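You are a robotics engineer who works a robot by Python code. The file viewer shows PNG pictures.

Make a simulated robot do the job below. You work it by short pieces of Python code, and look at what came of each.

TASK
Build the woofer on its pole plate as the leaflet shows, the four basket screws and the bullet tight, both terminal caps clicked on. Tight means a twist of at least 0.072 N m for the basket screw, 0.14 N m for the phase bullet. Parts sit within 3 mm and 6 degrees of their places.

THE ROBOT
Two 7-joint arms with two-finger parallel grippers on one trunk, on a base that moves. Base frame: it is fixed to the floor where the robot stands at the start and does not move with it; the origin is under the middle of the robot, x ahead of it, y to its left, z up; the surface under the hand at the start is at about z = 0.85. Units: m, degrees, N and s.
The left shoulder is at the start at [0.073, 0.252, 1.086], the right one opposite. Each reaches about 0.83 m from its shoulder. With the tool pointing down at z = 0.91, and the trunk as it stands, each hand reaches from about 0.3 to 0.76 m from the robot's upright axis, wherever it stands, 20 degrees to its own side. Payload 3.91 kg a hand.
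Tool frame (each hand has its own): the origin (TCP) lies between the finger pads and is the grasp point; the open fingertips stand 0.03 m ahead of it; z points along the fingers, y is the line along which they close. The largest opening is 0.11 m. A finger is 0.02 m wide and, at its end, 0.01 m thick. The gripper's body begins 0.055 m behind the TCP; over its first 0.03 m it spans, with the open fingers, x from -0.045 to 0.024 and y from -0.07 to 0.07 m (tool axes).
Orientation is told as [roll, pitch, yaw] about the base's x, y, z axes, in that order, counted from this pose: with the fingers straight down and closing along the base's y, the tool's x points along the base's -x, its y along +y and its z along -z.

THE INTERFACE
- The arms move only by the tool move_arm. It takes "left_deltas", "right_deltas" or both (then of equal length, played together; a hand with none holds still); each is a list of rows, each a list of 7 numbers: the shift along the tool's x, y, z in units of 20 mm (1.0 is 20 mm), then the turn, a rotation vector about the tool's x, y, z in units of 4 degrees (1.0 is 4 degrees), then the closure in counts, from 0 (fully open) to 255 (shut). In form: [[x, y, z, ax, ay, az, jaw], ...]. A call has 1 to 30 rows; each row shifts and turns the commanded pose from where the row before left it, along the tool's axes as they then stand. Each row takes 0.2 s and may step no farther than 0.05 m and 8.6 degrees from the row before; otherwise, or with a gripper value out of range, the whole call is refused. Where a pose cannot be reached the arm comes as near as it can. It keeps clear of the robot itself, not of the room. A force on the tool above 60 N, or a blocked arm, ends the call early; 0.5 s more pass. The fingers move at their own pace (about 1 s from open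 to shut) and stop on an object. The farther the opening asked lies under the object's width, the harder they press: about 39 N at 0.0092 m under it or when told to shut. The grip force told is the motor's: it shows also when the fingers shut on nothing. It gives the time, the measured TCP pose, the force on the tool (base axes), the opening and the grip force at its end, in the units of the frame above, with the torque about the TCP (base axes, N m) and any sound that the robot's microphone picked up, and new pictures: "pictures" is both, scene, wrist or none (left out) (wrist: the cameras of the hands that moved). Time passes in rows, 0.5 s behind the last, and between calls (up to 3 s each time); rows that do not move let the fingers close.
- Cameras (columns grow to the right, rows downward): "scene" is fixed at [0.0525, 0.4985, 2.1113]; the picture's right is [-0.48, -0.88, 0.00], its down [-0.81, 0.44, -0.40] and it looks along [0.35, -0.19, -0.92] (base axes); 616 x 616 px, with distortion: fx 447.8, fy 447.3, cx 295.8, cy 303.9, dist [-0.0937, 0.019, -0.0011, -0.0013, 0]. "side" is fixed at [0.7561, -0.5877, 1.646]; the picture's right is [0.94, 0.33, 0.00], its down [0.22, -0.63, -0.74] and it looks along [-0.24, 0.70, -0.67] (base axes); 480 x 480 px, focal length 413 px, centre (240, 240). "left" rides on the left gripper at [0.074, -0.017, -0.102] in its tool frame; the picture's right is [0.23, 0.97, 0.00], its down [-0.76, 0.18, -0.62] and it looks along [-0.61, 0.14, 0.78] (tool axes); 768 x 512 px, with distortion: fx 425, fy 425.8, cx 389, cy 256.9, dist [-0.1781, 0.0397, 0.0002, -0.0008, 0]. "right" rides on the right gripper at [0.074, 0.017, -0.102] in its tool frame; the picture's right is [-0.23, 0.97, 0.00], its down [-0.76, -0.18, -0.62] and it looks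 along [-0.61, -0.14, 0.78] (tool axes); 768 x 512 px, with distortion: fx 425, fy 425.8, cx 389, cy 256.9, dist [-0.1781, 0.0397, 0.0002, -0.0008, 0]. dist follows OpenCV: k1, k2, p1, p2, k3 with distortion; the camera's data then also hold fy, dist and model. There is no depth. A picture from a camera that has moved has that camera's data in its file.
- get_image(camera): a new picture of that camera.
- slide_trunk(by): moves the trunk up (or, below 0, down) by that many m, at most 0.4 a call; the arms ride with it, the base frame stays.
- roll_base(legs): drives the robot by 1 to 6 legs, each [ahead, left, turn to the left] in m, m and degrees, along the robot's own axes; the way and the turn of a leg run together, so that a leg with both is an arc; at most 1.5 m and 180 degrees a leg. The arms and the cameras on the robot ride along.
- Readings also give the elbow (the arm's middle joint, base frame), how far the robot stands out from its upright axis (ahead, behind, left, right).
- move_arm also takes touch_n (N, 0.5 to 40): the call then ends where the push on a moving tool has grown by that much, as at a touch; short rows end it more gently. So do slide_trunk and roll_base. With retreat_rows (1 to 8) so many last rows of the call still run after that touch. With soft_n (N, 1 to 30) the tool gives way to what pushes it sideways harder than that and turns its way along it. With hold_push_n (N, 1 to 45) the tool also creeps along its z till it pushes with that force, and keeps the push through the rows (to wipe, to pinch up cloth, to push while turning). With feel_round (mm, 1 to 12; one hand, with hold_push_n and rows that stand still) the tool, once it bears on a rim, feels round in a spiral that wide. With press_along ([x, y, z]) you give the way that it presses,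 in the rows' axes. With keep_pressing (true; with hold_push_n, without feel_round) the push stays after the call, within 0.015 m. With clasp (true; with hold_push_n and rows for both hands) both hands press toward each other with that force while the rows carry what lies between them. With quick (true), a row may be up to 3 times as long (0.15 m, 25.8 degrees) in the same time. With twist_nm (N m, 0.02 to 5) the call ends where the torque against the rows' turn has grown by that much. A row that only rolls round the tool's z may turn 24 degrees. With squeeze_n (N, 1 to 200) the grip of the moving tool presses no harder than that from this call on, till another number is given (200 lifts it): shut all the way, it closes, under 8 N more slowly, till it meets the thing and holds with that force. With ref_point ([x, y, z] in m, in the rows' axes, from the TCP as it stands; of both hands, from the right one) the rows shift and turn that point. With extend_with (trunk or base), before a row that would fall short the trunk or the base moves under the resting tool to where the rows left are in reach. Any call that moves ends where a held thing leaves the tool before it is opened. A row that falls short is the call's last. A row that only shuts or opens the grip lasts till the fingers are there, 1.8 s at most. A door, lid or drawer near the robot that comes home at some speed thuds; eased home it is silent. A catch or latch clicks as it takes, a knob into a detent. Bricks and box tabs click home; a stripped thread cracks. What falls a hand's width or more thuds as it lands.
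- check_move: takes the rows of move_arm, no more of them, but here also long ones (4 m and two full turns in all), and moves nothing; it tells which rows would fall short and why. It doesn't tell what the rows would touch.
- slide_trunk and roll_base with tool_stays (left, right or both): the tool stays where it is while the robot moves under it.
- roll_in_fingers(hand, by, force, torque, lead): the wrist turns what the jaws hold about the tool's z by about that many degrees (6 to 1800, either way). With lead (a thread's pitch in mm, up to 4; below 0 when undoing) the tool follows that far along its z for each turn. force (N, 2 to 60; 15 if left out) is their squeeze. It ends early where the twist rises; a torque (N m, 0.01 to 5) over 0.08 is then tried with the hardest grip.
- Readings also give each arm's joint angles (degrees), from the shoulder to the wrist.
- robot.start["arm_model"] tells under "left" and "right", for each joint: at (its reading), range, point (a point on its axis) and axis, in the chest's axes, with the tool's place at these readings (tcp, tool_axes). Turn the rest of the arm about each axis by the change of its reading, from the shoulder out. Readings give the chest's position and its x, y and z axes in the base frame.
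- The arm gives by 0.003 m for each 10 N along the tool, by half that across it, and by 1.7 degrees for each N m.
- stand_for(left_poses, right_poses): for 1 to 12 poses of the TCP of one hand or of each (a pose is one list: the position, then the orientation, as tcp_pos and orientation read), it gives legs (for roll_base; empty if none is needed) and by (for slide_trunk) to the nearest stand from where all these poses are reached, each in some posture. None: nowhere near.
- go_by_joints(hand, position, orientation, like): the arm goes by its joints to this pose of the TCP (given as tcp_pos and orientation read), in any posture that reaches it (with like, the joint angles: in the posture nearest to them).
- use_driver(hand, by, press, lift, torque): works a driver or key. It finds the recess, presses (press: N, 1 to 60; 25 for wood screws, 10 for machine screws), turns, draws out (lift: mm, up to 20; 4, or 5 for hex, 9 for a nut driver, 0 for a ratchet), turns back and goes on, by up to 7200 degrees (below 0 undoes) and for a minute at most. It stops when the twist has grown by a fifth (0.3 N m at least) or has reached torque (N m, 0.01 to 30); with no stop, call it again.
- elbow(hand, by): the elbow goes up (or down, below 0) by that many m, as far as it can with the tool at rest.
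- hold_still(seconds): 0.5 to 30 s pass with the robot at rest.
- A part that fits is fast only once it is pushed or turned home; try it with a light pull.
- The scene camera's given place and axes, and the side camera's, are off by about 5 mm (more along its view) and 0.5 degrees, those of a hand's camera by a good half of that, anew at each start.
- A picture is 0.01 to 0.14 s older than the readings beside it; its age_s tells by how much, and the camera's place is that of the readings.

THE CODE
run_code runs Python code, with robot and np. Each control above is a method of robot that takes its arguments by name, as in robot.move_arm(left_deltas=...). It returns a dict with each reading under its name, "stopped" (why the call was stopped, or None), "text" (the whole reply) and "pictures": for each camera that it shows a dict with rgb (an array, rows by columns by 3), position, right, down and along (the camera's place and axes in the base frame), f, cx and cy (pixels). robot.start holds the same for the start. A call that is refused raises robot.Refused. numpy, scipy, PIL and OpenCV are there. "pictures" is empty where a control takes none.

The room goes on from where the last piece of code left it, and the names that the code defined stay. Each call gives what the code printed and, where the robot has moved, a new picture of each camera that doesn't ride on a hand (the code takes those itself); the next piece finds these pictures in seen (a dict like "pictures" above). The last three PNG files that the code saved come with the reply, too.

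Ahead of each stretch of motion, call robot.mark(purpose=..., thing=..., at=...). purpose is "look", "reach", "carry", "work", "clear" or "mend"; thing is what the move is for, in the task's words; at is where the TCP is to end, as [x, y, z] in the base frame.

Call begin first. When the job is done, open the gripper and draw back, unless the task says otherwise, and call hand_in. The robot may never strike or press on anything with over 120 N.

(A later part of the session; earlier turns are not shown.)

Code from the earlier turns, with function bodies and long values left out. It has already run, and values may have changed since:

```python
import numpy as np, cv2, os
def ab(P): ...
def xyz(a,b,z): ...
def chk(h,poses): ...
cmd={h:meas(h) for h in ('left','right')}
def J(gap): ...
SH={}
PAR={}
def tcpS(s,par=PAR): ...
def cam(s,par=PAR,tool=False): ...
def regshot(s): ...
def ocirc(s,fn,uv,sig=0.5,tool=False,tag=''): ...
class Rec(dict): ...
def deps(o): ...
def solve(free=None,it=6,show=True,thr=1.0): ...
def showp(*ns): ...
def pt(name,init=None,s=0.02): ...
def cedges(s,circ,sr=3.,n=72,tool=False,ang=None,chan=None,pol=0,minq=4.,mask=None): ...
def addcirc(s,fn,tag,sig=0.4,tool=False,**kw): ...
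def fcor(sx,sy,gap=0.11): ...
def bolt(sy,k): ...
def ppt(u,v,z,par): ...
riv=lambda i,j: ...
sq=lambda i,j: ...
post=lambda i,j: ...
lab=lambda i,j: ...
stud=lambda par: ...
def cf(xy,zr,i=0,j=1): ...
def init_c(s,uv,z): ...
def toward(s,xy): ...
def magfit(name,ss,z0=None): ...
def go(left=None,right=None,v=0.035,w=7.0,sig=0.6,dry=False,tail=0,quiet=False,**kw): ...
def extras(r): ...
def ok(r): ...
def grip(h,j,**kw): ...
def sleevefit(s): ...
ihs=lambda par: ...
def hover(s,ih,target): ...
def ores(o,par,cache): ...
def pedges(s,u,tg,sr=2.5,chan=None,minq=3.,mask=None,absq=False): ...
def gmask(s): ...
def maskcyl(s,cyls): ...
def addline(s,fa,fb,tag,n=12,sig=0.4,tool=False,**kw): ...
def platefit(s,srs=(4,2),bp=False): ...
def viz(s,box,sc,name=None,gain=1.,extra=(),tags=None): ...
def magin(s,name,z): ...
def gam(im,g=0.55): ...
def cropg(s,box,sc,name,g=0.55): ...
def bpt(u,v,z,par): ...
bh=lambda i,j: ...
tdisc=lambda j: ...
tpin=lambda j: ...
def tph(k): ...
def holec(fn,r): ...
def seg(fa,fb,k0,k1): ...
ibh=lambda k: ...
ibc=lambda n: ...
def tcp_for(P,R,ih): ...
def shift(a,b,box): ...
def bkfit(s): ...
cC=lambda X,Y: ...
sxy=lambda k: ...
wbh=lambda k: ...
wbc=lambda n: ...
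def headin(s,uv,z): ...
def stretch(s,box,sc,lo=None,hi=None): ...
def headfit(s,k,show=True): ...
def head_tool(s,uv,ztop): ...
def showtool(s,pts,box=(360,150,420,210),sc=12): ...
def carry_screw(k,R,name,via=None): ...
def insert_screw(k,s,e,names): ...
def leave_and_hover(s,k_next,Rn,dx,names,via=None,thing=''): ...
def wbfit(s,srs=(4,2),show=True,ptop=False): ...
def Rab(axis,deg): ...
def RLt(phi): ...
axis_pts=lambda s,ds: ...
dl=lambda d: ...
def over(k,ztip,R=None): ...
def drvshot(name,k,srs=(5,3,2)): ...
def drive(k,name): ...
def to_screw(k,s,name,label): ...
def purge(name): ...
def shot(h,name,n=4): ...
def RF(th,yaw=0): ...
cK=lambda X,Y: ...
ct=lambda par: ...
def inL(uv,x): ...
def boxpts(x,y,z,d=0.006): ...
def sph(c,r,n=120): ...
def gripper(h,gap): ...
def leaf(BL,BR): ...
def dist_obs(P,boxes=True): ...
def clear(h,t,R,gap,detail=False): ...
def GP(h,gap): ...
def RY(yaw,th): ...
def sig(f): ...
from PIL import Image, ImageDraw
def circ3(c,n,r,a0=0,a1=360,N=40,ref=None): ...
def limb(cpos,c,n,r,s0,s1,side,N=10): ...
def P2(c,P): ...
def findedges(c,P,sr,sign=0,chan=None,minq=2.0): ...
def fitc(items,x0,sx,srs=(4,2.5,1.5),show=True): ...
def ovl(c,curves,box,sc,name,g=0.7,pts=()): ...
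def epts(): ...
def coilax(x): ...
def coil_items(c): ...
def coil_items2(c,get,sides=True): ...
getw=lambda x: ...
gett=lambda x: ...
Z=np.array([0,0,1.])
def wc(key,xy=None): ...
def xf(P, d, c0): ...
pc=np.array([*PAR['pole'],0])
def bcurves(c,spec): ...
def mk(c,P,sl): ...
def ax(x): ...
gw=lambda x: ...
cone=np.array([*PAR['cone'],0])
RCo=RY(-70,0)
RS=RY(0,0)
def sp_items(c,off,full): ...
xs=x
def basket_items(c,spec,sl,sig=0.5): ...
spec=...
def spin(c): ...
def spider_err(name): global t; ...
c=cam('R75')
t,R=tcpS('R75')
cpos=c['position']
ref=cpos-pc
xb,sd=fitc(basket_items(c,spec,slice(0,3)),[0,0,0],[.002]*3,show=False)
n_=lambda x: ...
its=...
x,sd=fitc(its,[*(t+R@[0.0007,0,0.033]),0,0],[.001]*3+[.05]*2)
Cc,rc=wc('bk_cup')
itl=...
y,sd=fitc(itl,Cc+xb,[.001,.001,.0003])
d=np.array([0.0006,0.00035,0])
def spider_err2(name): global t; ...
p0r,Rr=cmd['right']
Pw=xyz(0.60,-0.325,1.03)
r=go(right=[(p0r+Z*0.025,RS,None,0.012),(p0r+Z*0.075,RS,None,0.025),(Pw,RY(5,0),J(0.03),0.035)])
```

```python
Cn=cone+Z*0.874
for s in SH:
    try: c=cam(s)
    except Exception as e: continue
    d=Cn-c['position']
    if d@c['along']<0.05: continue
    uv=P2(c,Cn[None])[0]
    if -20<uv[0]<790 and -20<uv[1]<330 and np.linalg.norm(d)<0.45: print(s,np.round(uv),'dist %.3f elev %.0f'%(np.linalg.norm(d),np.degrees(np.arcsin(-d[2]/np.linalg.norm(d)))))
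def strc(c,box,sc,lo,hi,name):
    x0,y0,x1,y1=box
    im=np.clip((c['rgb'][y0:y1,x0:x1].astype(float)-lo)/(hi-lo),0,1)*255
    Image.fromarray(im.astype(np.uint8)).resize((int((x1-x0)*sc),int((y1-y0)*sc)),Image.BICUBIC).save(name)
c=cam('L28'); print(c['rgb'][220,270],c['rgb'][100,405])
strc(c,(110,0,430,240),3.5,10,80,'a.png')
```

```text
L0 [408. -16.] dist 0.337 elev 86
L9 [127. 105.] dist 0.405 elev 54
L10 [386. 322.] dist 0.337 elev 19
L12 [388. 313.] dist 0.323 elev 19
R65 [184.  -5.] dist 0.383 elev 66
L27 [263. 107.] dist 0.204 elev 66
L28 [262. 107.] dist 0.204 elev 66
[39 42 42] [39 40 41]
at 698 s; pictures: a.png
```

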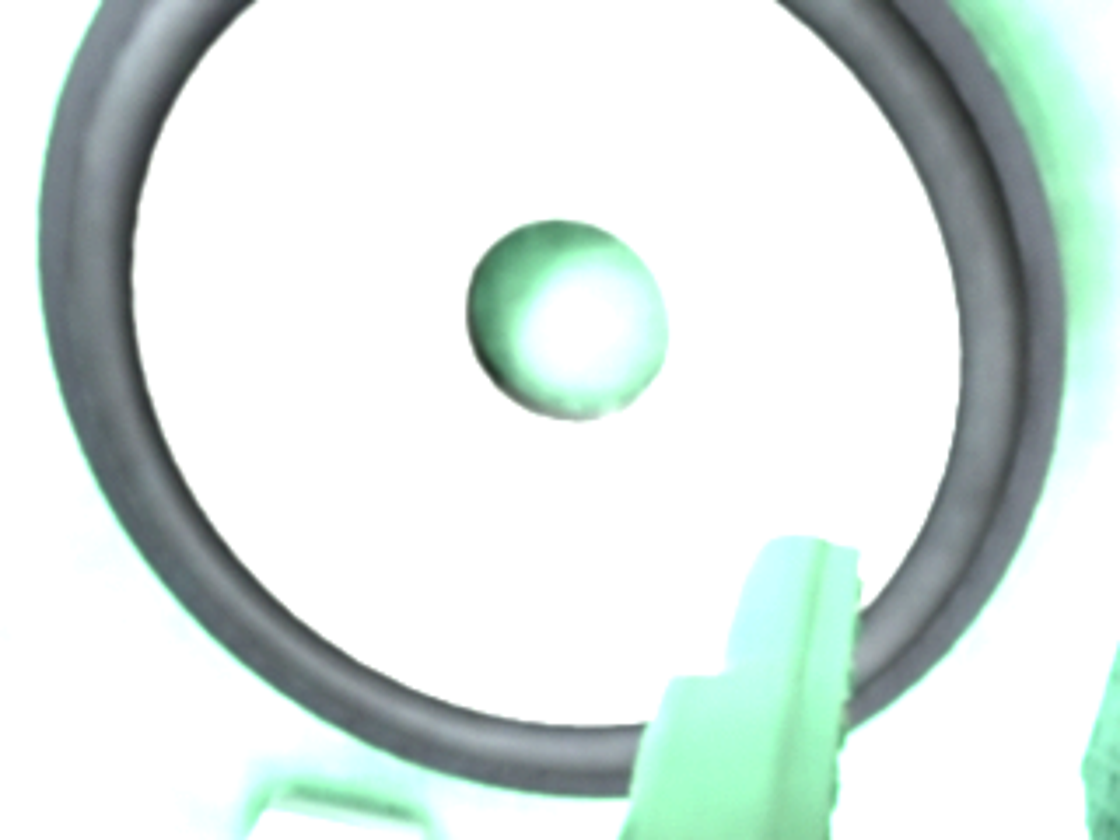

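```python
for s,nm in (('L10','a.png'),('L12','b.png')):
    c=cam(s); uv=P2(c,Cn[None])[0].astype(int)
    box=(uv[0]-110,uv[1]-60,uv[0]+110,uv[1]+60)
    ovl(c,[circ3(cone+Z*0.8734,Z,0.0682,N=60)],box,5,nm,g=0.5)
c=cam('R65'); ovl(c,[circ3(cone+Z*0.8734,Z,0.0682,N=60)],(80,0,300,120),5,'c.png',g=0.5)
```

```text
at 698 s; pictures: a.png, b.png, c.png
```

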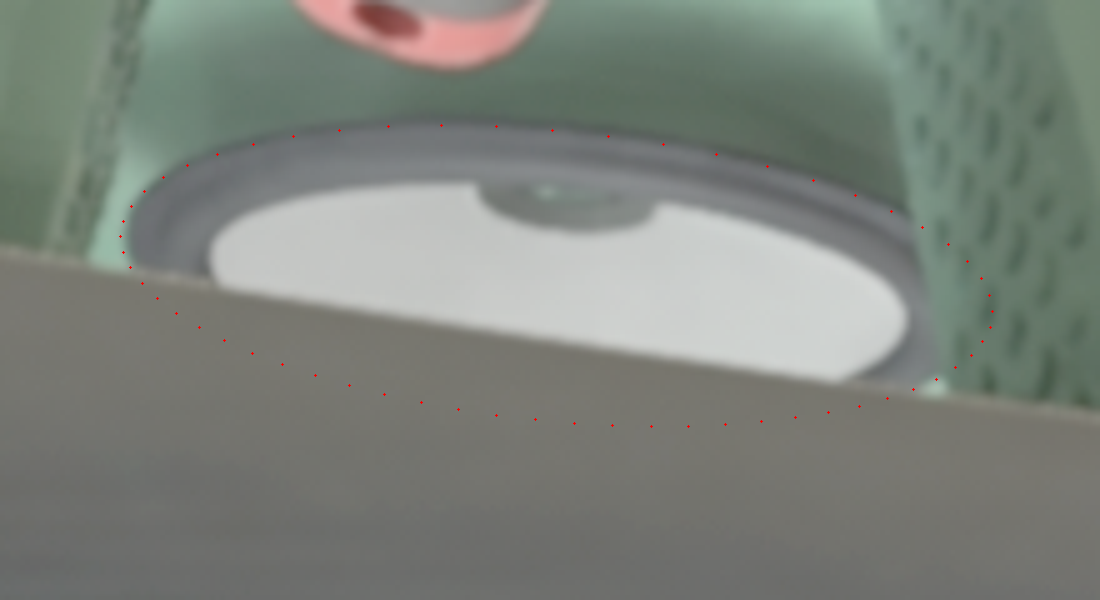

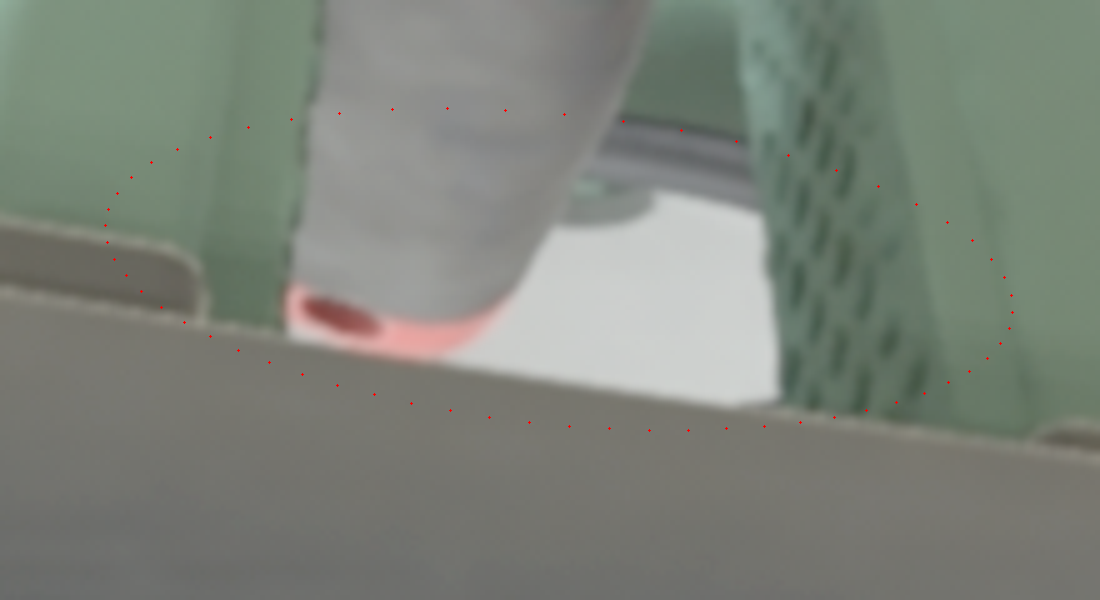

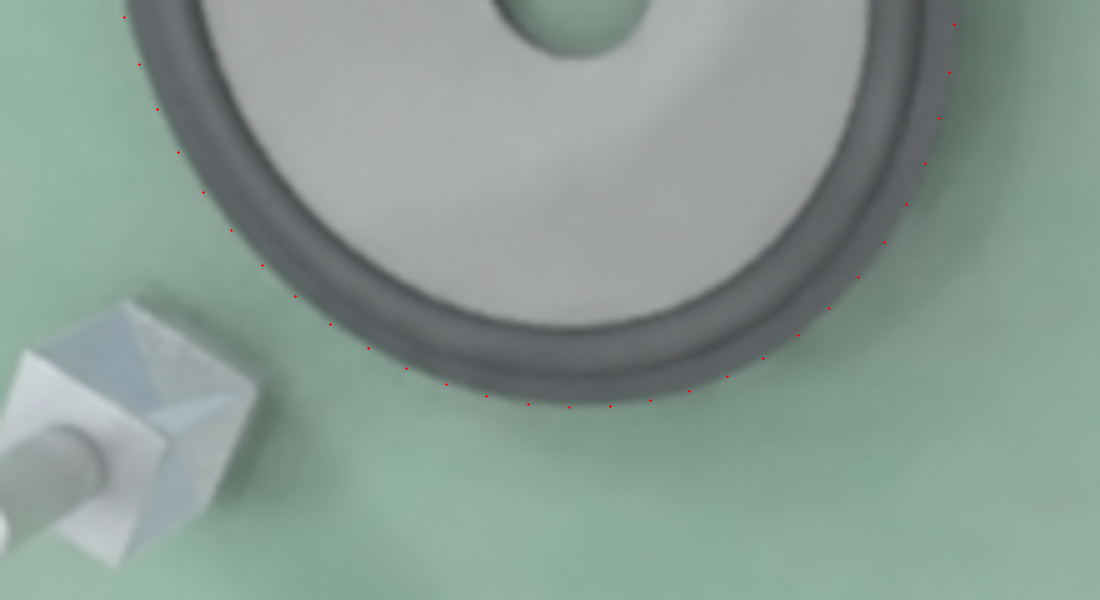

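```python
cA_=cam('L28');cB_=cam('L10');cC_=cam('R65')
# x: cx,cy, zf(top), ro, zg, rg, zh, rh, zroll, offB(3), offC(3)
def CC(x,z,o=None): return np.array([x[0],x[1],z])+(x[o:o+3] if o else 0)
rA=cA_['position']-Cn; rB=cB_['position']-Cn; rC=cC_['position']-Cn
its=[dict(c=cA_,tag='A out1',fn=lambda x:circ3(CC(x,x[2]),Z,x[3],75,185,30,rA)),
 dict(c=cA_,tag='A out2',fn=lambda x:circ3(CC(x,x[2]),Z,x[3],-130,-60,25,rA)),
 dict(c=cA_,tag='A g1',fn=lambda x:circ3(CC(x,x[4]),Z,x[5],75,185,30,rA)),
 dict(c=cA_,tag='A g2',fn=lambda x:circ3(CC(x,x[4]),Z,x[5],-130,-60,25,rA)),
 dict(c=cA_,tag='A hole',fn=lambda x:circ3(CC(x,x[6]),Z,x[7],-90,90,25,rA)),
 dict(c=cB_,tag='B out',fn=lambda x:circ3(CC(x,x[2]-0.0015,9),Z,x[3],-45,45,30,rB)),
 dict(c=cB_,tag='B outside',fn=lambda x:circ3(CC(x,x[2]-0.0007,9),Z,x[3],*(60,85),10,rB)),
 dict(c=cB_,tag='B outside2',fn=lambda x:circ3(CC(x,x[2]-0.0007,9),Z,x[3],*(-85,-60),10,rB)),
 dict(c=cB_,tag='B roll',fn=lambda x:circ3(CC(x,x[8]-0.0003,9),Z,0.0575,25,50,12,rB)),
 dict(c=cB_,tag='B roll',fn=lambda x:circ3(CC(x,x[8]-0.0003,9),Z,0.0575,-50,-25,12,rB)),
 dict(c=cB_,tag='B hole',fn=lambda x:circ3(CC(x,x[6],9),Z,x[7],110,250,15,rB)),
 dict(c=cB_,tag='B g',fn=lambda x:circ3(CC(x,x[4],9),Z,x[5],88,105,8,rB)),
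 dict(c=cB_,tag='B g',fn=lambda x:circ3(CC(x,x[4],9),Z,x[5],-105,-88,8,rB)),
 dict(c=cC_,tag='C out',fn=lambda x:circ3(CC(x,x[2],12),Z,x[3],90,270,40,rC)),
 dict(c=cC_,tag='C g',fn=lambda x:circ3(CC(x,x[4],12),Z,x[5],90,270,40,rC))]
x0=[*PAR['cone'],0.8738,0.0682,0.8742,0.0544,0.8565,0.0143,0.878]+[0]*6
ovl(cA_,[i['fn'](np.array(x0)) for i in its if i['c'] is cA_],(110,0,430,240),3.5,'b.png',g=0.5)
x,sd=fitc(its,x0,[.002,.002,.002,.001,.002,.001,.002,.001,.002]+[.0007]*6); print(np.round(x*1000,2),np.round(sd*1000,2)); xk=x
ovl(cA_,[i['fn'](x) for i in its if i['c'] is cA_]+[circ3(CC(x,x[2]),Z,0.063,N=90)],(110,0,430,240),3.5,'a.png',g=0.5)
ovl(cB_,[i['fn'](x) for i in its if i['c'] is cB_],(276,262,496,382),5,'c.png',g=0.5)
```

```text
A out1 26 mean -0.09 sd 0.12
   A out2 16 mean 0.07 sd 0.14
   A g1 29 mean 0.04 sd 0.07
   A g2 14 mean 0.02 sd 0.27
   A hole 25 mean 0.02 sd 0.23
   B out 28 mean -0.06 sd 0.17
   B outside 7 mean 0.71 sd 0.44
   B outside2 5 mean -0.82 sd 0.65
   B roll 12 mean -0.11 sd 0.09
   B roll 12 mean 0.10 sd 0.04
   B hole 15 mean -0.06 sd 0.18
   B g 5 mean -0.45 sd 0.31
   B g 8 mean -0.01 sd 0.20
   C out 22 mean 0.03 sd 0.07
   C g 22 mean -0.01 sd 0.07
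[ 3.5275e+02  1.5270e+02  8.7483e+02  6.7250e+01  8.7472e+02  5.3800e+01
  8.5628e+02  1.4350e+01  8.7773e+02  6.0000e-01 -3.7000e-01  2.4000e-01
  1.3700e+00 -6.5000e-01  6.2000e-01] [0.05 0.25 0.54 0.2  0.59 0.18 0.61 0.08 0.62 0.43 0.59 0.35 0.17 0.51
 0.85]
at 698 s; pictures: b.png, a.png, c.png
```

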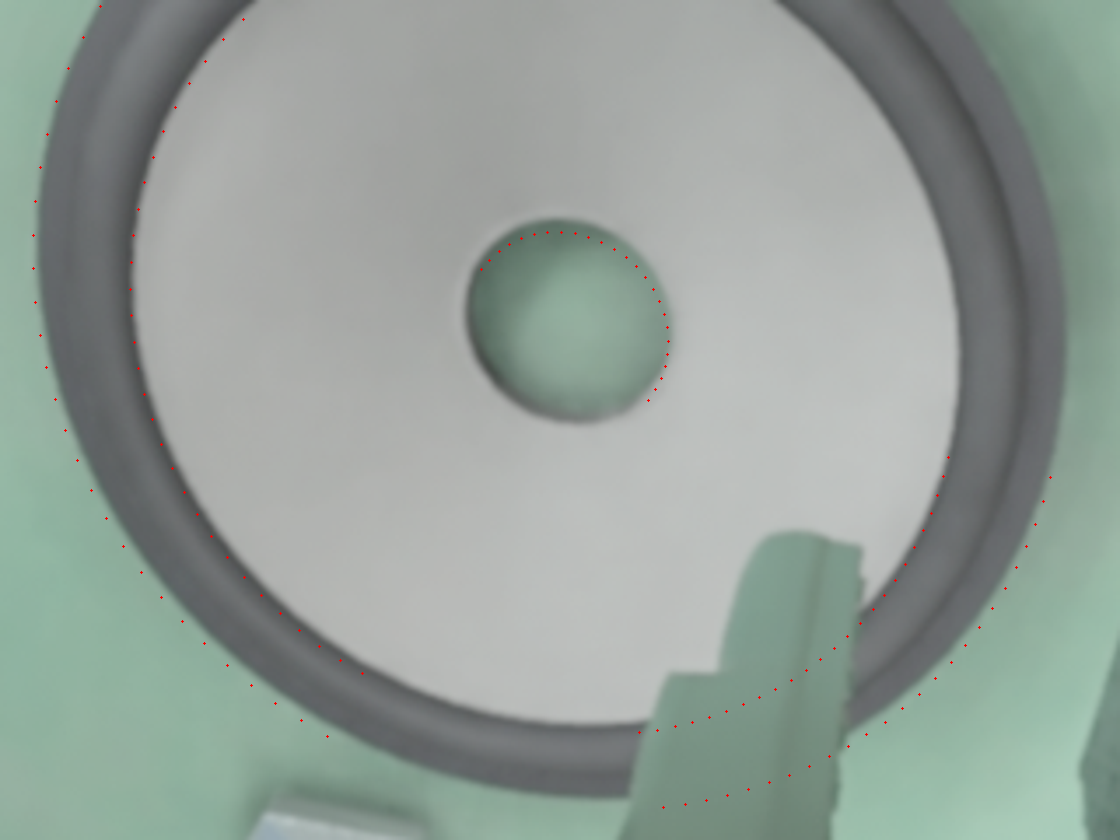

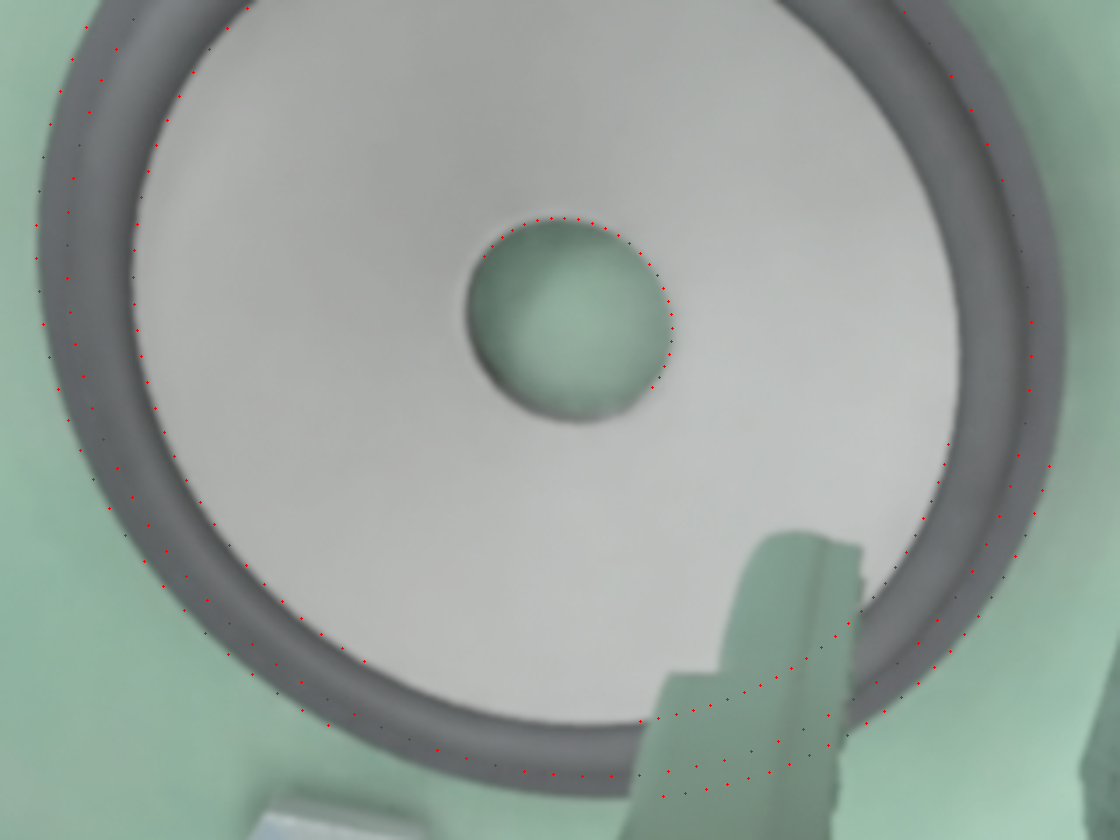

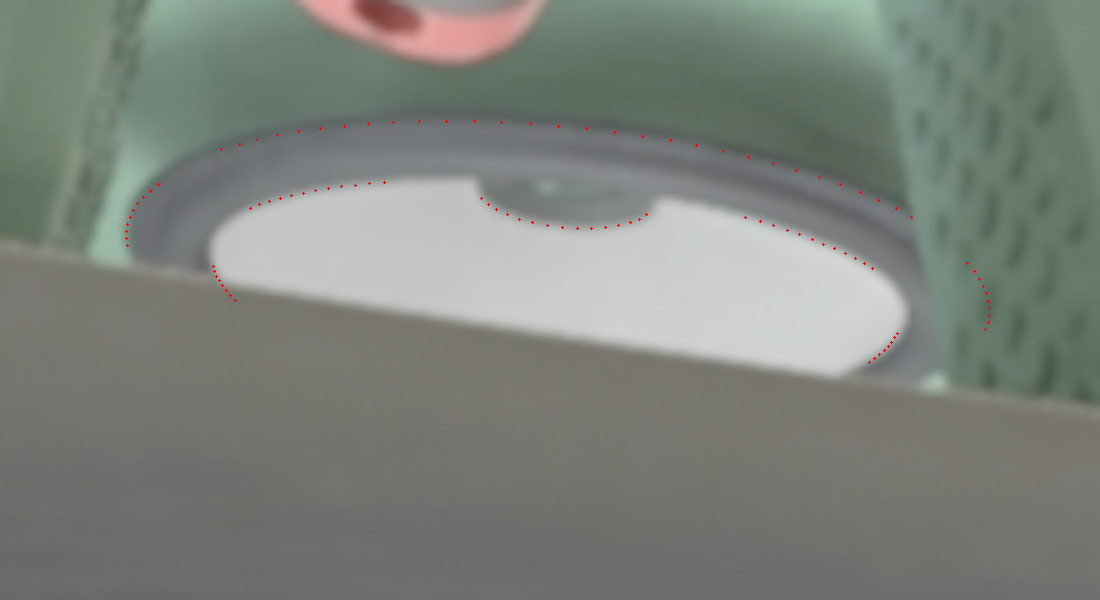

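```python
t,R=tcpS('L28'); p0,R0=cmd['left']; off=t-p0; print(off)
cone=np.array([xk[0],xk[1],0])
Tg=cone+RCo[:,1]*0.0582+Z*(0.8745+0.0298)
robot.mark(purpose='reach',thing='cone',at=Tg.tolist())
r=go(left=[(Tg-off+Z*0.011,RCo,J(0.015),0.012)],touch_n=4); print(r['stopped'])
shot('left','L29',6); regshot('L29')
ovl(cam('L29'),[circ3(cone+Z*xk[2],Z,xk[3],N=90),circ3(cone+Z*xk[4],Z,xk[5],N=90),circ3(cone+Z*xk[6],Z,xk[7],N=30)],(40,0,480,300),2.5,'a.png',g=0.55)
```

```text
[-0.00228373  0.0006712   0.00207473]
left ab [0.4372 0.0454] [0.3963, 0.1901, 0.9151] [-0.2, 0.3, -50.5] F [0.1, -0.1, 0.3] T [0.01, -0.01, 0.02] gap 0.016 grip 0.0 err [-3.5  0.9  1.9] q [73.5, 47.1, -75.9, 128.6, 66.4, -95.4, 7.4]
None
at 700 s; pictures: scene, side, a.png
```

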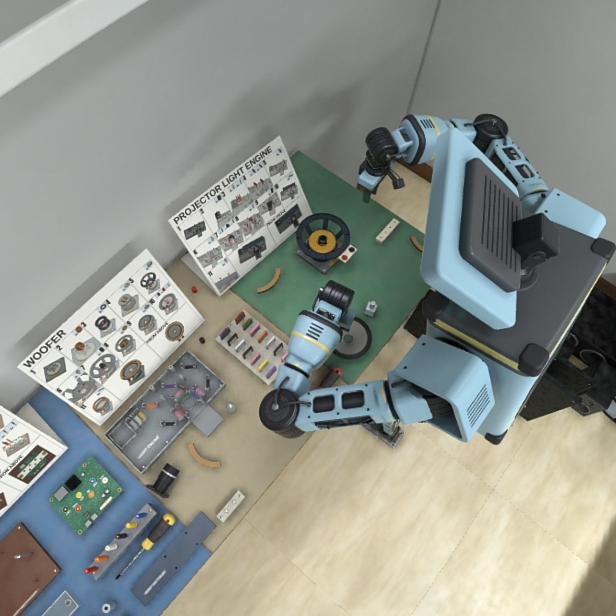

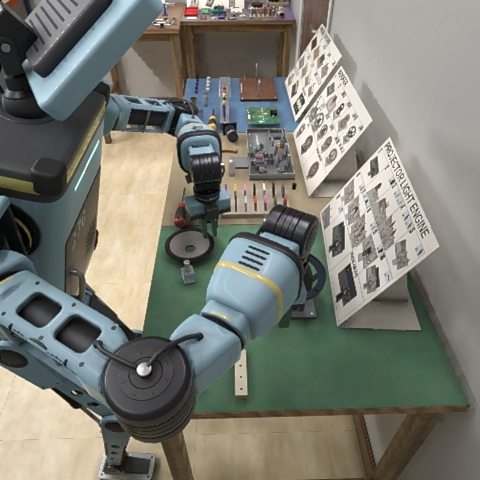

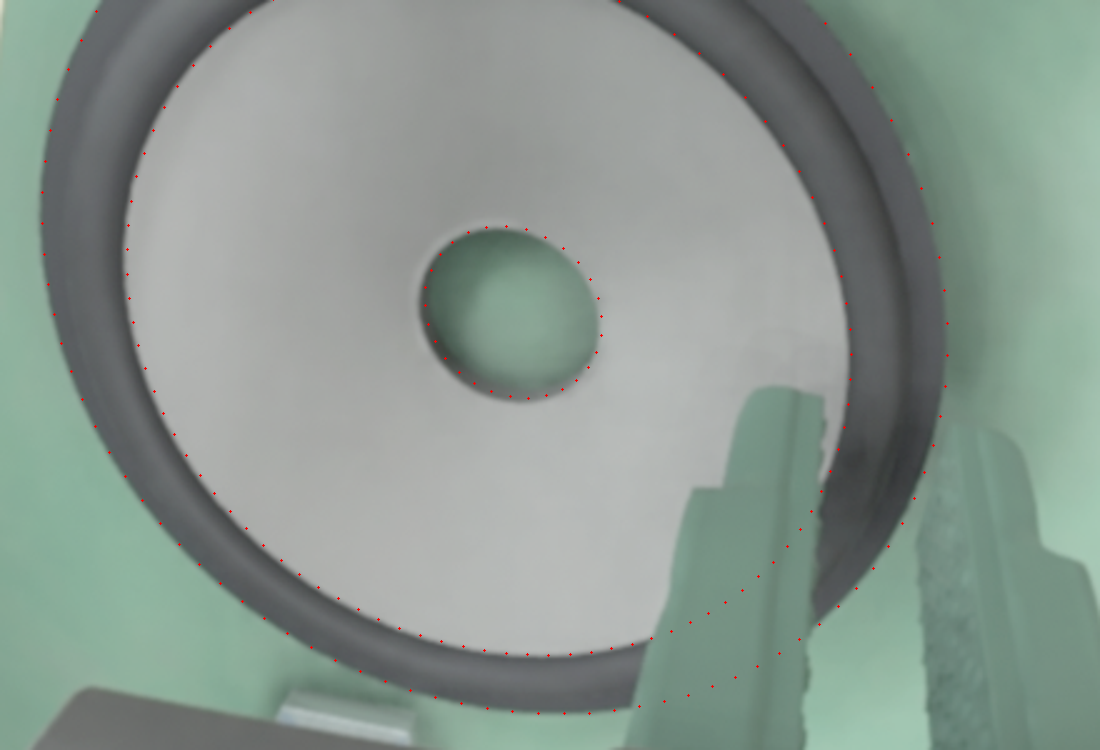

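```python
def cone_items(c,ro=None,fixed=True):
    # tool frame; x = flange centre(3), tilt(2), ro, rg, dzg, dzh, rh
    n=lambda x:np.array([x[3],x[4],-1.])/np.linalg.norm([x[3],x[4],1])
    ref=np.array([0,1.,0])
    def F(kind,a0,a1,N):
        def f(x):
            r,h={'o':(x[5],0),'g':(x[6],x[7]),'h':(x[9],x[8])}[kind]
            return circ3(x[:3]+n(x)*h,n(x),r,a0,a1,N,ref)
        return f
    return [dict(c=c,tag='o1',fn=F('o',12,75,20)),dict(c=c,tag='o2',fn=F('o',150,300,40)),
            dict(c=c,tag='g1',fn=F('g',14,80,20)),dict(c=c,tag='g2',fn=F('g',150,290,40)),dict(c=c,tag='h',fn=F('h',-30,150,30),k=0.7)]
t,R=tcpS('L29'); c=cam('L29',tool=True)
nn=R.T@Z
x0=[*(R.T@(cone+Z*xk[2]-t)),-nn[0]/nn[2]*1,-nn[1]/nn[2]*1,xk[3],xk[5],0,xk[6]-xk[2],xk[7]]
print(x0)
its=cone_items(c)
x,sd=fitc(its,x0,[.002,.002,.002,.02,.02,1e-6,.0005,.0005,.001,.0003]); print(np.round(x*1000,2),np.round(sd*1000,2)); xk1=x
ovl(c,[i['fn'](x) for i in its],(40,0,480,300),2.5,'a.png',g=0.55)
t2,R2=tcpS('L28'); c2=cam('L28',tool=True)
x2,sd=fitc(cone_items(c2),[*(R2.T@(cone+Z*xk[2]-t2)),*x[3:]],[.002,.002,.002,.02,.02,1e-6,.0005,.0005,.001,.0003]); print(np.round(x2*1000,2),np.round(sd*1000,2))
print(t+R@x[:3],t2+R2@x2[:3])
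```

```text
[np.float64(-0.0006745233697187665), np.float64(-0.05814577289207491), np.float64(0.04134540147376258), np.float64(0.005670908141508699), np.float64(-0.00385473015739716), np.float64(0.06725174309172562), np.float64(0.05379850246160232), 0, np.float64(-0.018559227117614374), np.float64(0.014353022922267936)]
   o1 14 mean 0.01 sd 0.24
   o2 38 mean 0.00 sd 0.06
   g1 17 mean -0.00 sd 0.09
   g2 40 mean 0.00 sd 0.07
   h 30 mean -0.00 sd 0.16
[ -0.57 -58.39  41.23   7.79  -2.16  67.25  53.5    0.42 -17.15  14.42] [0.06 0.04 0.11 1.57 1.78 0.   0.05 0.09 0.21 0.06]
   o1 12 mean -0.00 sd 0.10
   o2 36 mean 0.00 sd 0.06
   g1 15 mean 0.00 sd 0.07
   g2 40 mean -0.00 sd 0.06
   h 30 mean -0.01 sd 0.15
[ -0.4  -57.16  86.32   5.69   0.8   67.25  53.59   0.44 -17.28  14.43] [0.08 0.05 0.17 2.65 2.87 0.   0.06 0.14 0.31 0.07]
[0.35249912 0.1526272  0.87495568] [0.35268934 0.15297328 0.87484278]
at 700 s; pictures: a.png
```

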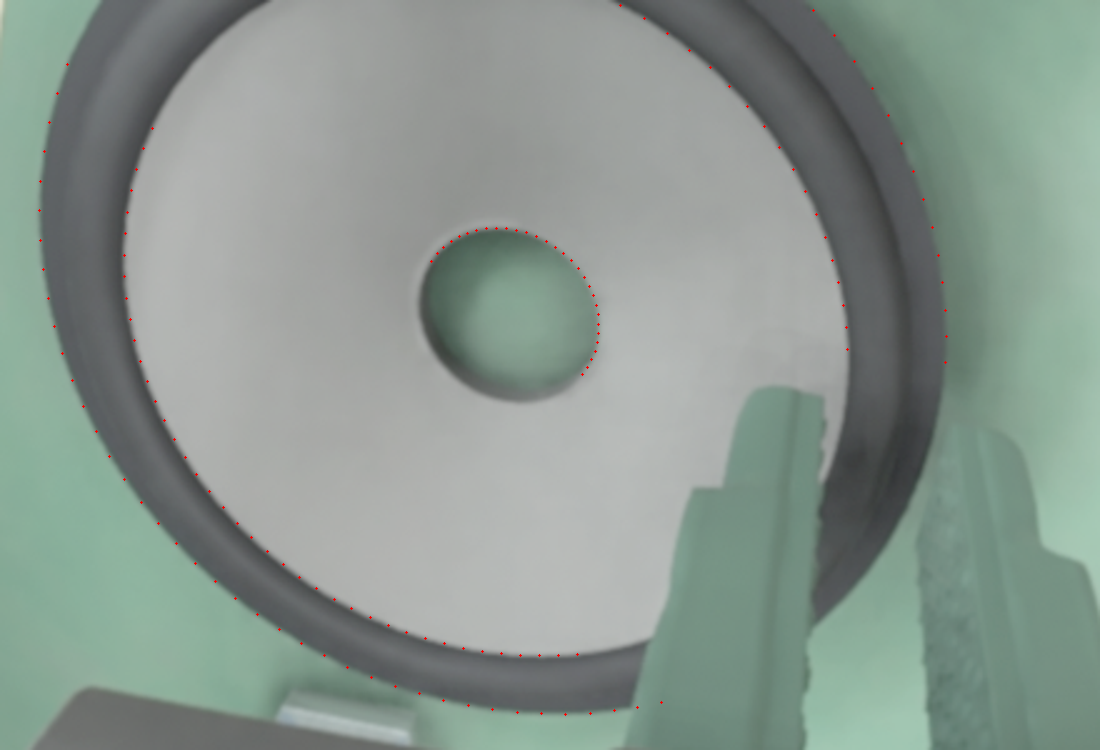

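```python
p0,R0=cmd['left']
r=go(left=[(p0-Z*0.0127-R0[:,1]*0.0003,R0,J(0.0125),0.002)],touch_n=3); print(r['stopped'])
def cone_now(name,x0,fix=True,img='a.png'):
    shot('left',name,6); regshot(name)
    c=cam(name,tool=True); its=cone_items(c)
    x,sd=fitc(its,x0,[.003,.003,.003,.06,.06]+[1e-6]*5,srs=(7,4,2,1.5),show=False)
    t,R=tcpS(name); n=np.array([x[3],x[4],-1.]); nw=R@n
    print(name,'in tool',np.round(x[:3]*1000,2),'tilt',np.round(np.degrees(x[3:5]),2),'world',np.round(t+R@x[:3],4),'wtilt',np.round(np.degrees(nw[:2]),2),[len(e) for e in fitc.E])
    ovl(c,[i['fn'](x) for i in its],(20,0,480,330),2.4,img,g=0.55)
    return x
x0=xk1.copy(); x0[2]-=0.012
xk2=cone_now('L30',x0)
```

```text
left ab [0.4381 0.0446] [0.3974, 0.1897, 0.9027] [-0.2, 0.3, -50.4] F [0.1, -0.4, -1.1] T [-0.02, -0.01, 0.0] gap 0.0128 grip 0.1 err [-2.2  0.7  2.2] q [72.3, 47.1, -76.7, 127.7, 64.6, -94.1, 6.8]
None
L30 in tool [ -0.78 -58.12  28.67] tilt [0.76 0.89] world [0.3534 0.1522 0.875 ] wtilt [0.55 1.03] [14, 38, 18, 40, 30]
at 702 s; pictures: scene, side, a.png
```

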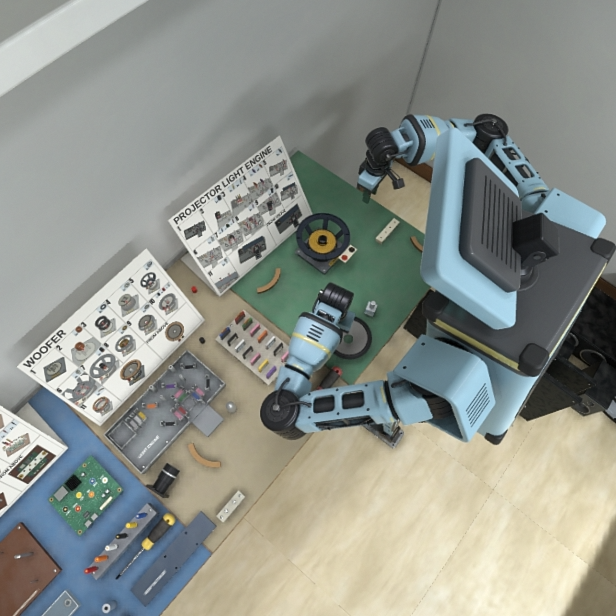

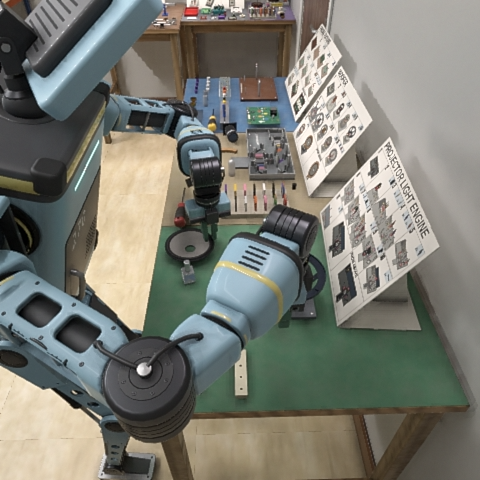

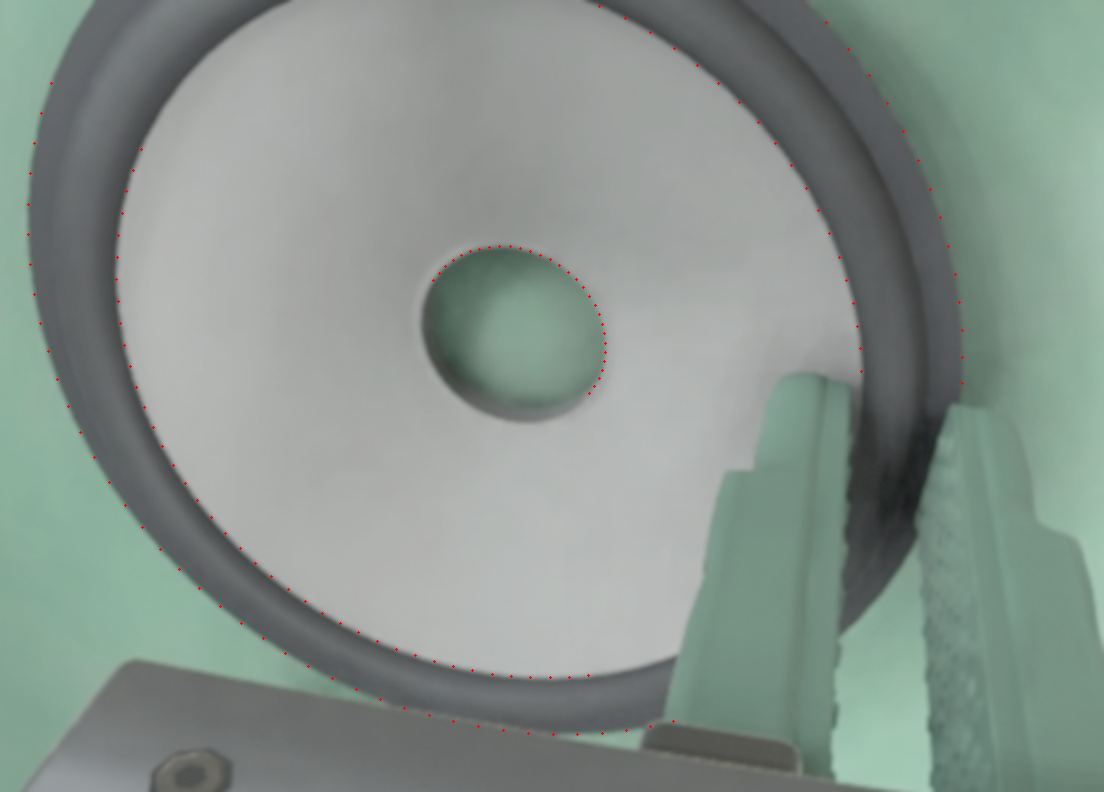

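```python
r=grip('left',255,squeeze_n=14)
xk3=cone_now('L31',xk2)
```

```text
left ab [0.4381 0.0446] [0.3974, 0.1897, 0.9027] [-0.2, 0.3, -50.4] F [-0.1, 0.2, 0.1] T [0.03, 0.01, 0.01] gap 0.0 grip 22.3 err [-2.2  0.7  2.2] q [72.3, 47.1, -76.7, 127.7, 64.6, -94.1, 6.8]
L31 in tool [  0.32 -56.85  27.47] tilt [-0.36  5.8 ] world [0.3537 0.1538 0.8762] wtilt [5.05 3.29] [14, 40, 18, 40, 30]
at 703 s; pictures: scene, side, a.png
```

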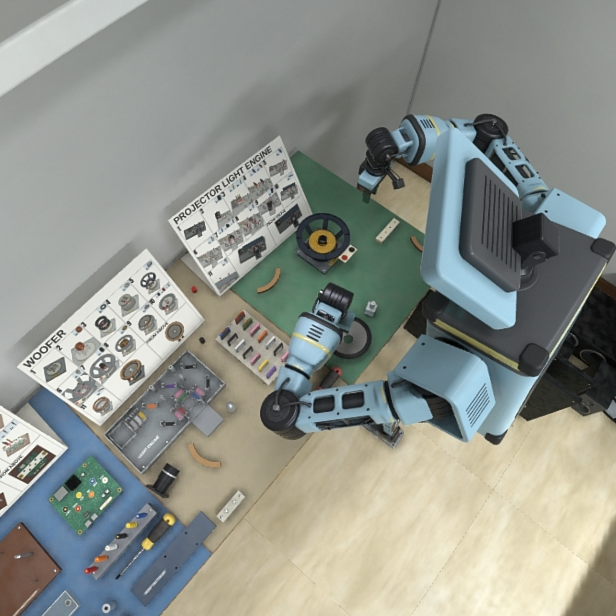

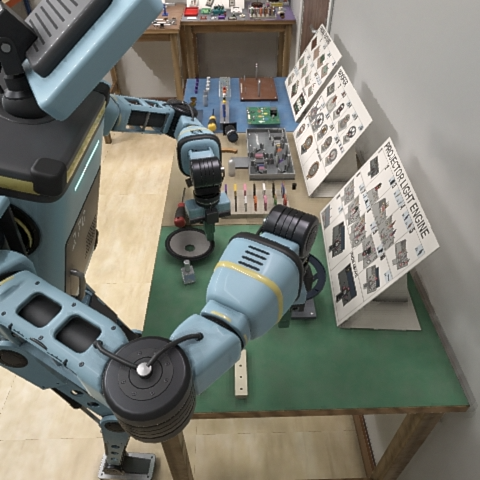

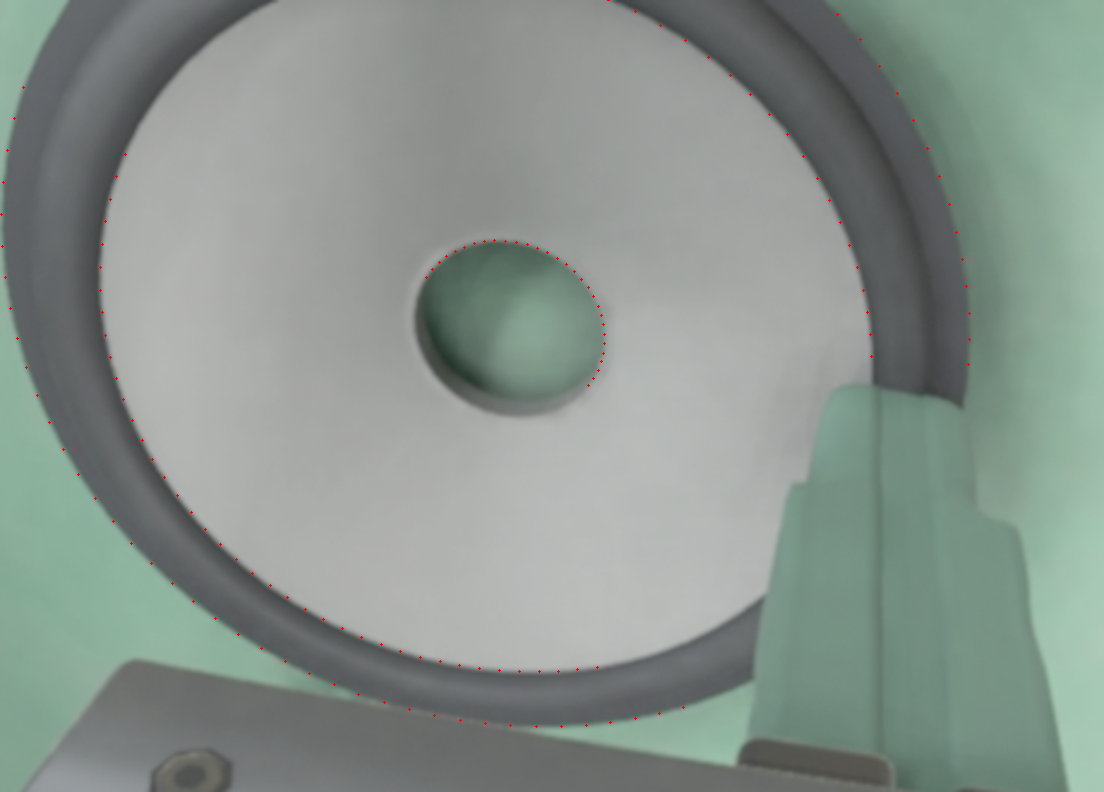

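```python
def cone_grasp(C,yaw,sgn=1,al=16.0):
    # C: flange-top centre; outer finger on tool +y (sgn=1) or -y
    R0=RY(yaw,0); e=R0[:,1]*sgn; a=np.radians(al)
    yt=e*np.cos(a)+Z*np.sin(a); zt=e*np.sin(a)-Z*np.cos(a)
    Pi=C+e*0.0107-Z*0.021
    gap=(0.0675-0.0107)*np.cos(a)+0.021*np.sin(a)
    T=Pi+yt*gap/2-zt*0.0298
    y=yt*sgn; return T,np.stack([np.cross(y,zt),y,zt],1),gap
p0,R0=cmd['left']
Cn=cone+Z*0.8749
for yaw,sg,yp in ((-70,1,-80),(-70,-1,-80),(-90,1,-90),(-45,1,-75)):
    T,R,gap=cone_grasp(Cn,yaw,sg); T2,R2,_=cone_grasp(pc+Z*0.947,yp,sg)
    print(yaw,sg,ab(T),T[2],gap,chk('left',[(p0+Z*0.02,R0),(T+Z*0.035,R),(T,R),(T+Z*0.11,R),(T2+Z*0.045,R2),(T2,R2)]))
```

```text
-70 1 [0.4132 0.0356] 0.8908681995862522 0.0603880488014535 left hand would fall short: row 4 (row 4: joint 4 at its end (1 is at the shoulder); short by 0.022 m and 0.0 degrees; another posture of the arm reaches the last pose; with extend_with the robot looks for a place from which the rows are in reach)
-70 -1 [0.354  0.0141] 0.8908681995862522 0.0603880488014535 every row is in reach
-90 1 [0.4151 0.0249] 0.8908681995862522 0.0603880488014535 left hand would fall short: row 4 (row 4: joint 4 at its end (1 is at the shoulder); short by 0.038 m and 0.0 degrees; another posture of the arm reaches the last pose; with extend_with the robot looks for a place from which the rows are in reach)
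-45 1 [0.4059 0.0471] 0.8908681995862522 0.0603880488014535 every row is in reach
at 703 s; pictures: scene, side
```

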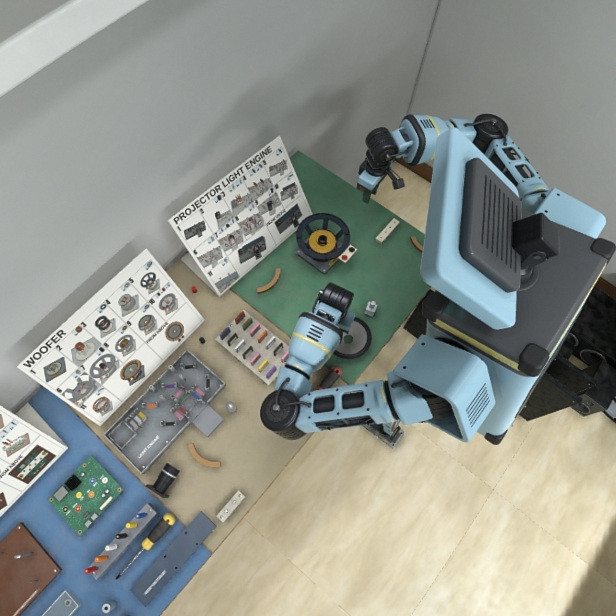

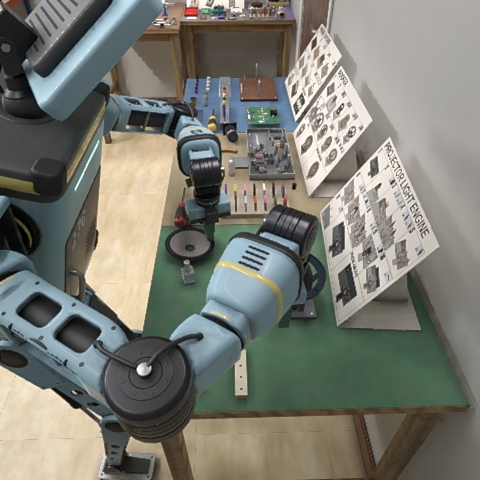

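```python
T,RK,gapK=cone_grasp(Cn,-70,-1)
t,R=tcpS('L31'); off=t-p0
robot.mark(purpose='mend',thing='cone',at=T.tolist())
r=go(left=[(p0+Z*0.007,R0,255,0.002),(p0+Z*0.022,R0,255,0.008),(T-off+Z*0.040,RK,J(0.0675),0.022),(T-off+Z*0.031,RK,J(0.0675),0.01)]); print(r['stopped'])
shot('left','L32',6); regshot('L32')
ovl(cam('L32'),[circ3(cone+Z*xk[2],Z,xk[3],N=90),circ3(cone+Z*xk[4],Z,xk[5],N=90),circ3(cone+Z*xk[6],Z,xk[7],N=30)],(170,0,768,400),1.9,'a.png',g=0.55)
```

```text
left ab [0.3538 0.014 ] [0.3284, 0.1325, 0.9219] [-16.2, 0.3, -50.5] F [-0.3, 0.2, -0.6] T [-0.01, 0.02, 0.03] gap 0.0673 grip 0.1 err [-1.7  0.6  3. ] q [68.6, 45.4, -74.0, 134.5, 78.9, -95.5, 15.0]
None
at 706 s; pictures: scene, side, a.png
```

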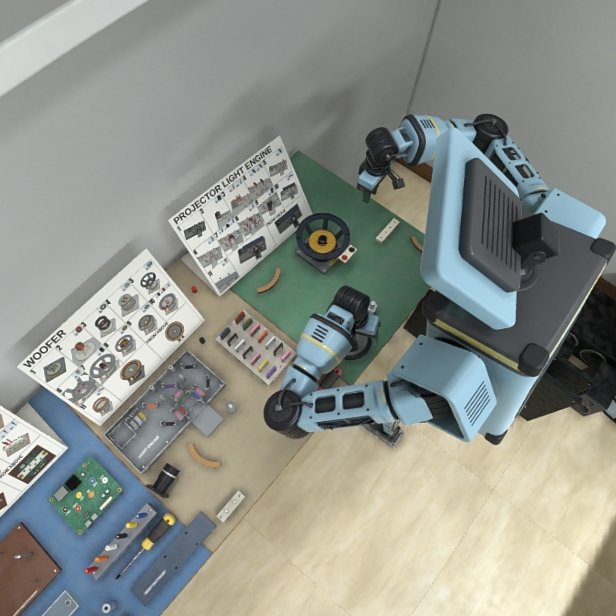

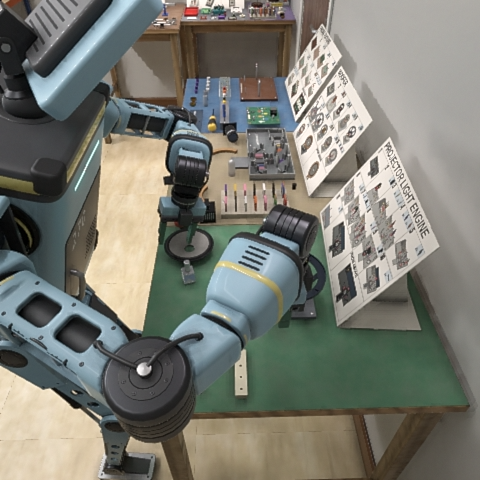

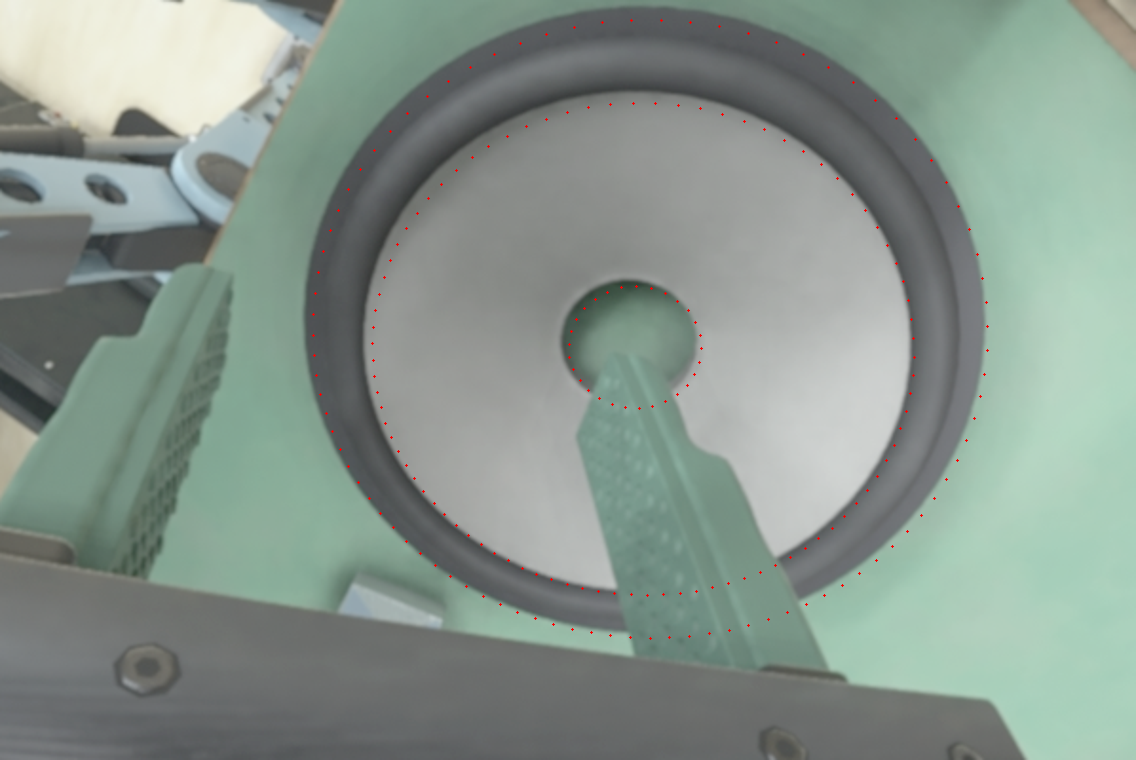

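```python
ro_,rg_,dzg_,dzh_,rh_=xk1[5:10]
def cone_w(c,C0,e,arcs=((-110,110),(-130,130),(-70,70))):
    # world frame fit; angles counted from the direction of the camera
    ref=c['position']-C0; ref=ref-Z*ref[2]; ref=np.cross(e,Z) if np.cross(e,Z)@ref>0 else -np.cross(e,Z)
    n=lambda x:np.array([x[3],x[4],1.])/np.linalg.norm([x[3],x[4],1])
    F=lambda r,h,a,N:(lambda x:circ3(x[:3]+n(x)*h,n(x),r,*a,N,ref))
    L=[]
    for a in arcs[0]: L.append(dict(c=c,tag='o',fn=F(ro_,0,a,30)))
    for a in arcs[1]: L.append(dict(c=c,tag='g',fn=F(rg_,dzg_,a,30)))
    for a in arcs[2]: L.append(dict(c=c,tag='h',fn=F(rh_,dzh_,a,20),k=0.7))
    return L
eK=-RY(-70,0)[:,1]
c=cam('L32')
its=cone_w(c,Cn,eK,([(60,130),(-170,-60)],[(60,130),(-170,-60)],[(-80,80)]))
x,sd=fitc(its,[*Cn,0,0],[.004,.004,.002,.03,.03],srs=(8,5,2,1.5)); print(x[:3],np.degrees(x[3:]),(x[:3]-Cn)*1000)
ovl(c,[i['fn'](x) for i in its],(170,0,768,400),1.9,'a.png',g=0.55)
Cn2=x[:3].copy()
T,RK,gapK=cone_grasp(Cn2,-70,-1); t,R=tcpS('L32'); print((T-t)*1000)
```

```text
o 30 mean -0.12 sd 0.10
   o 23 mean -0.06 sd 0.27
   g 30 mean 0.16 sd 0.07
   g 22 mean 0.01 sd 0.20
   h 20 mean 0.06 sd 0.15
[0.35008092 0.15275053 0.87585823] [-0.01823681 -0.05317534] [-2.66962518  0.04846149  0.95823019]
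[ -2.53104582   0.08431895 -31.03274188]
at 706 s; pictures: a.png
```

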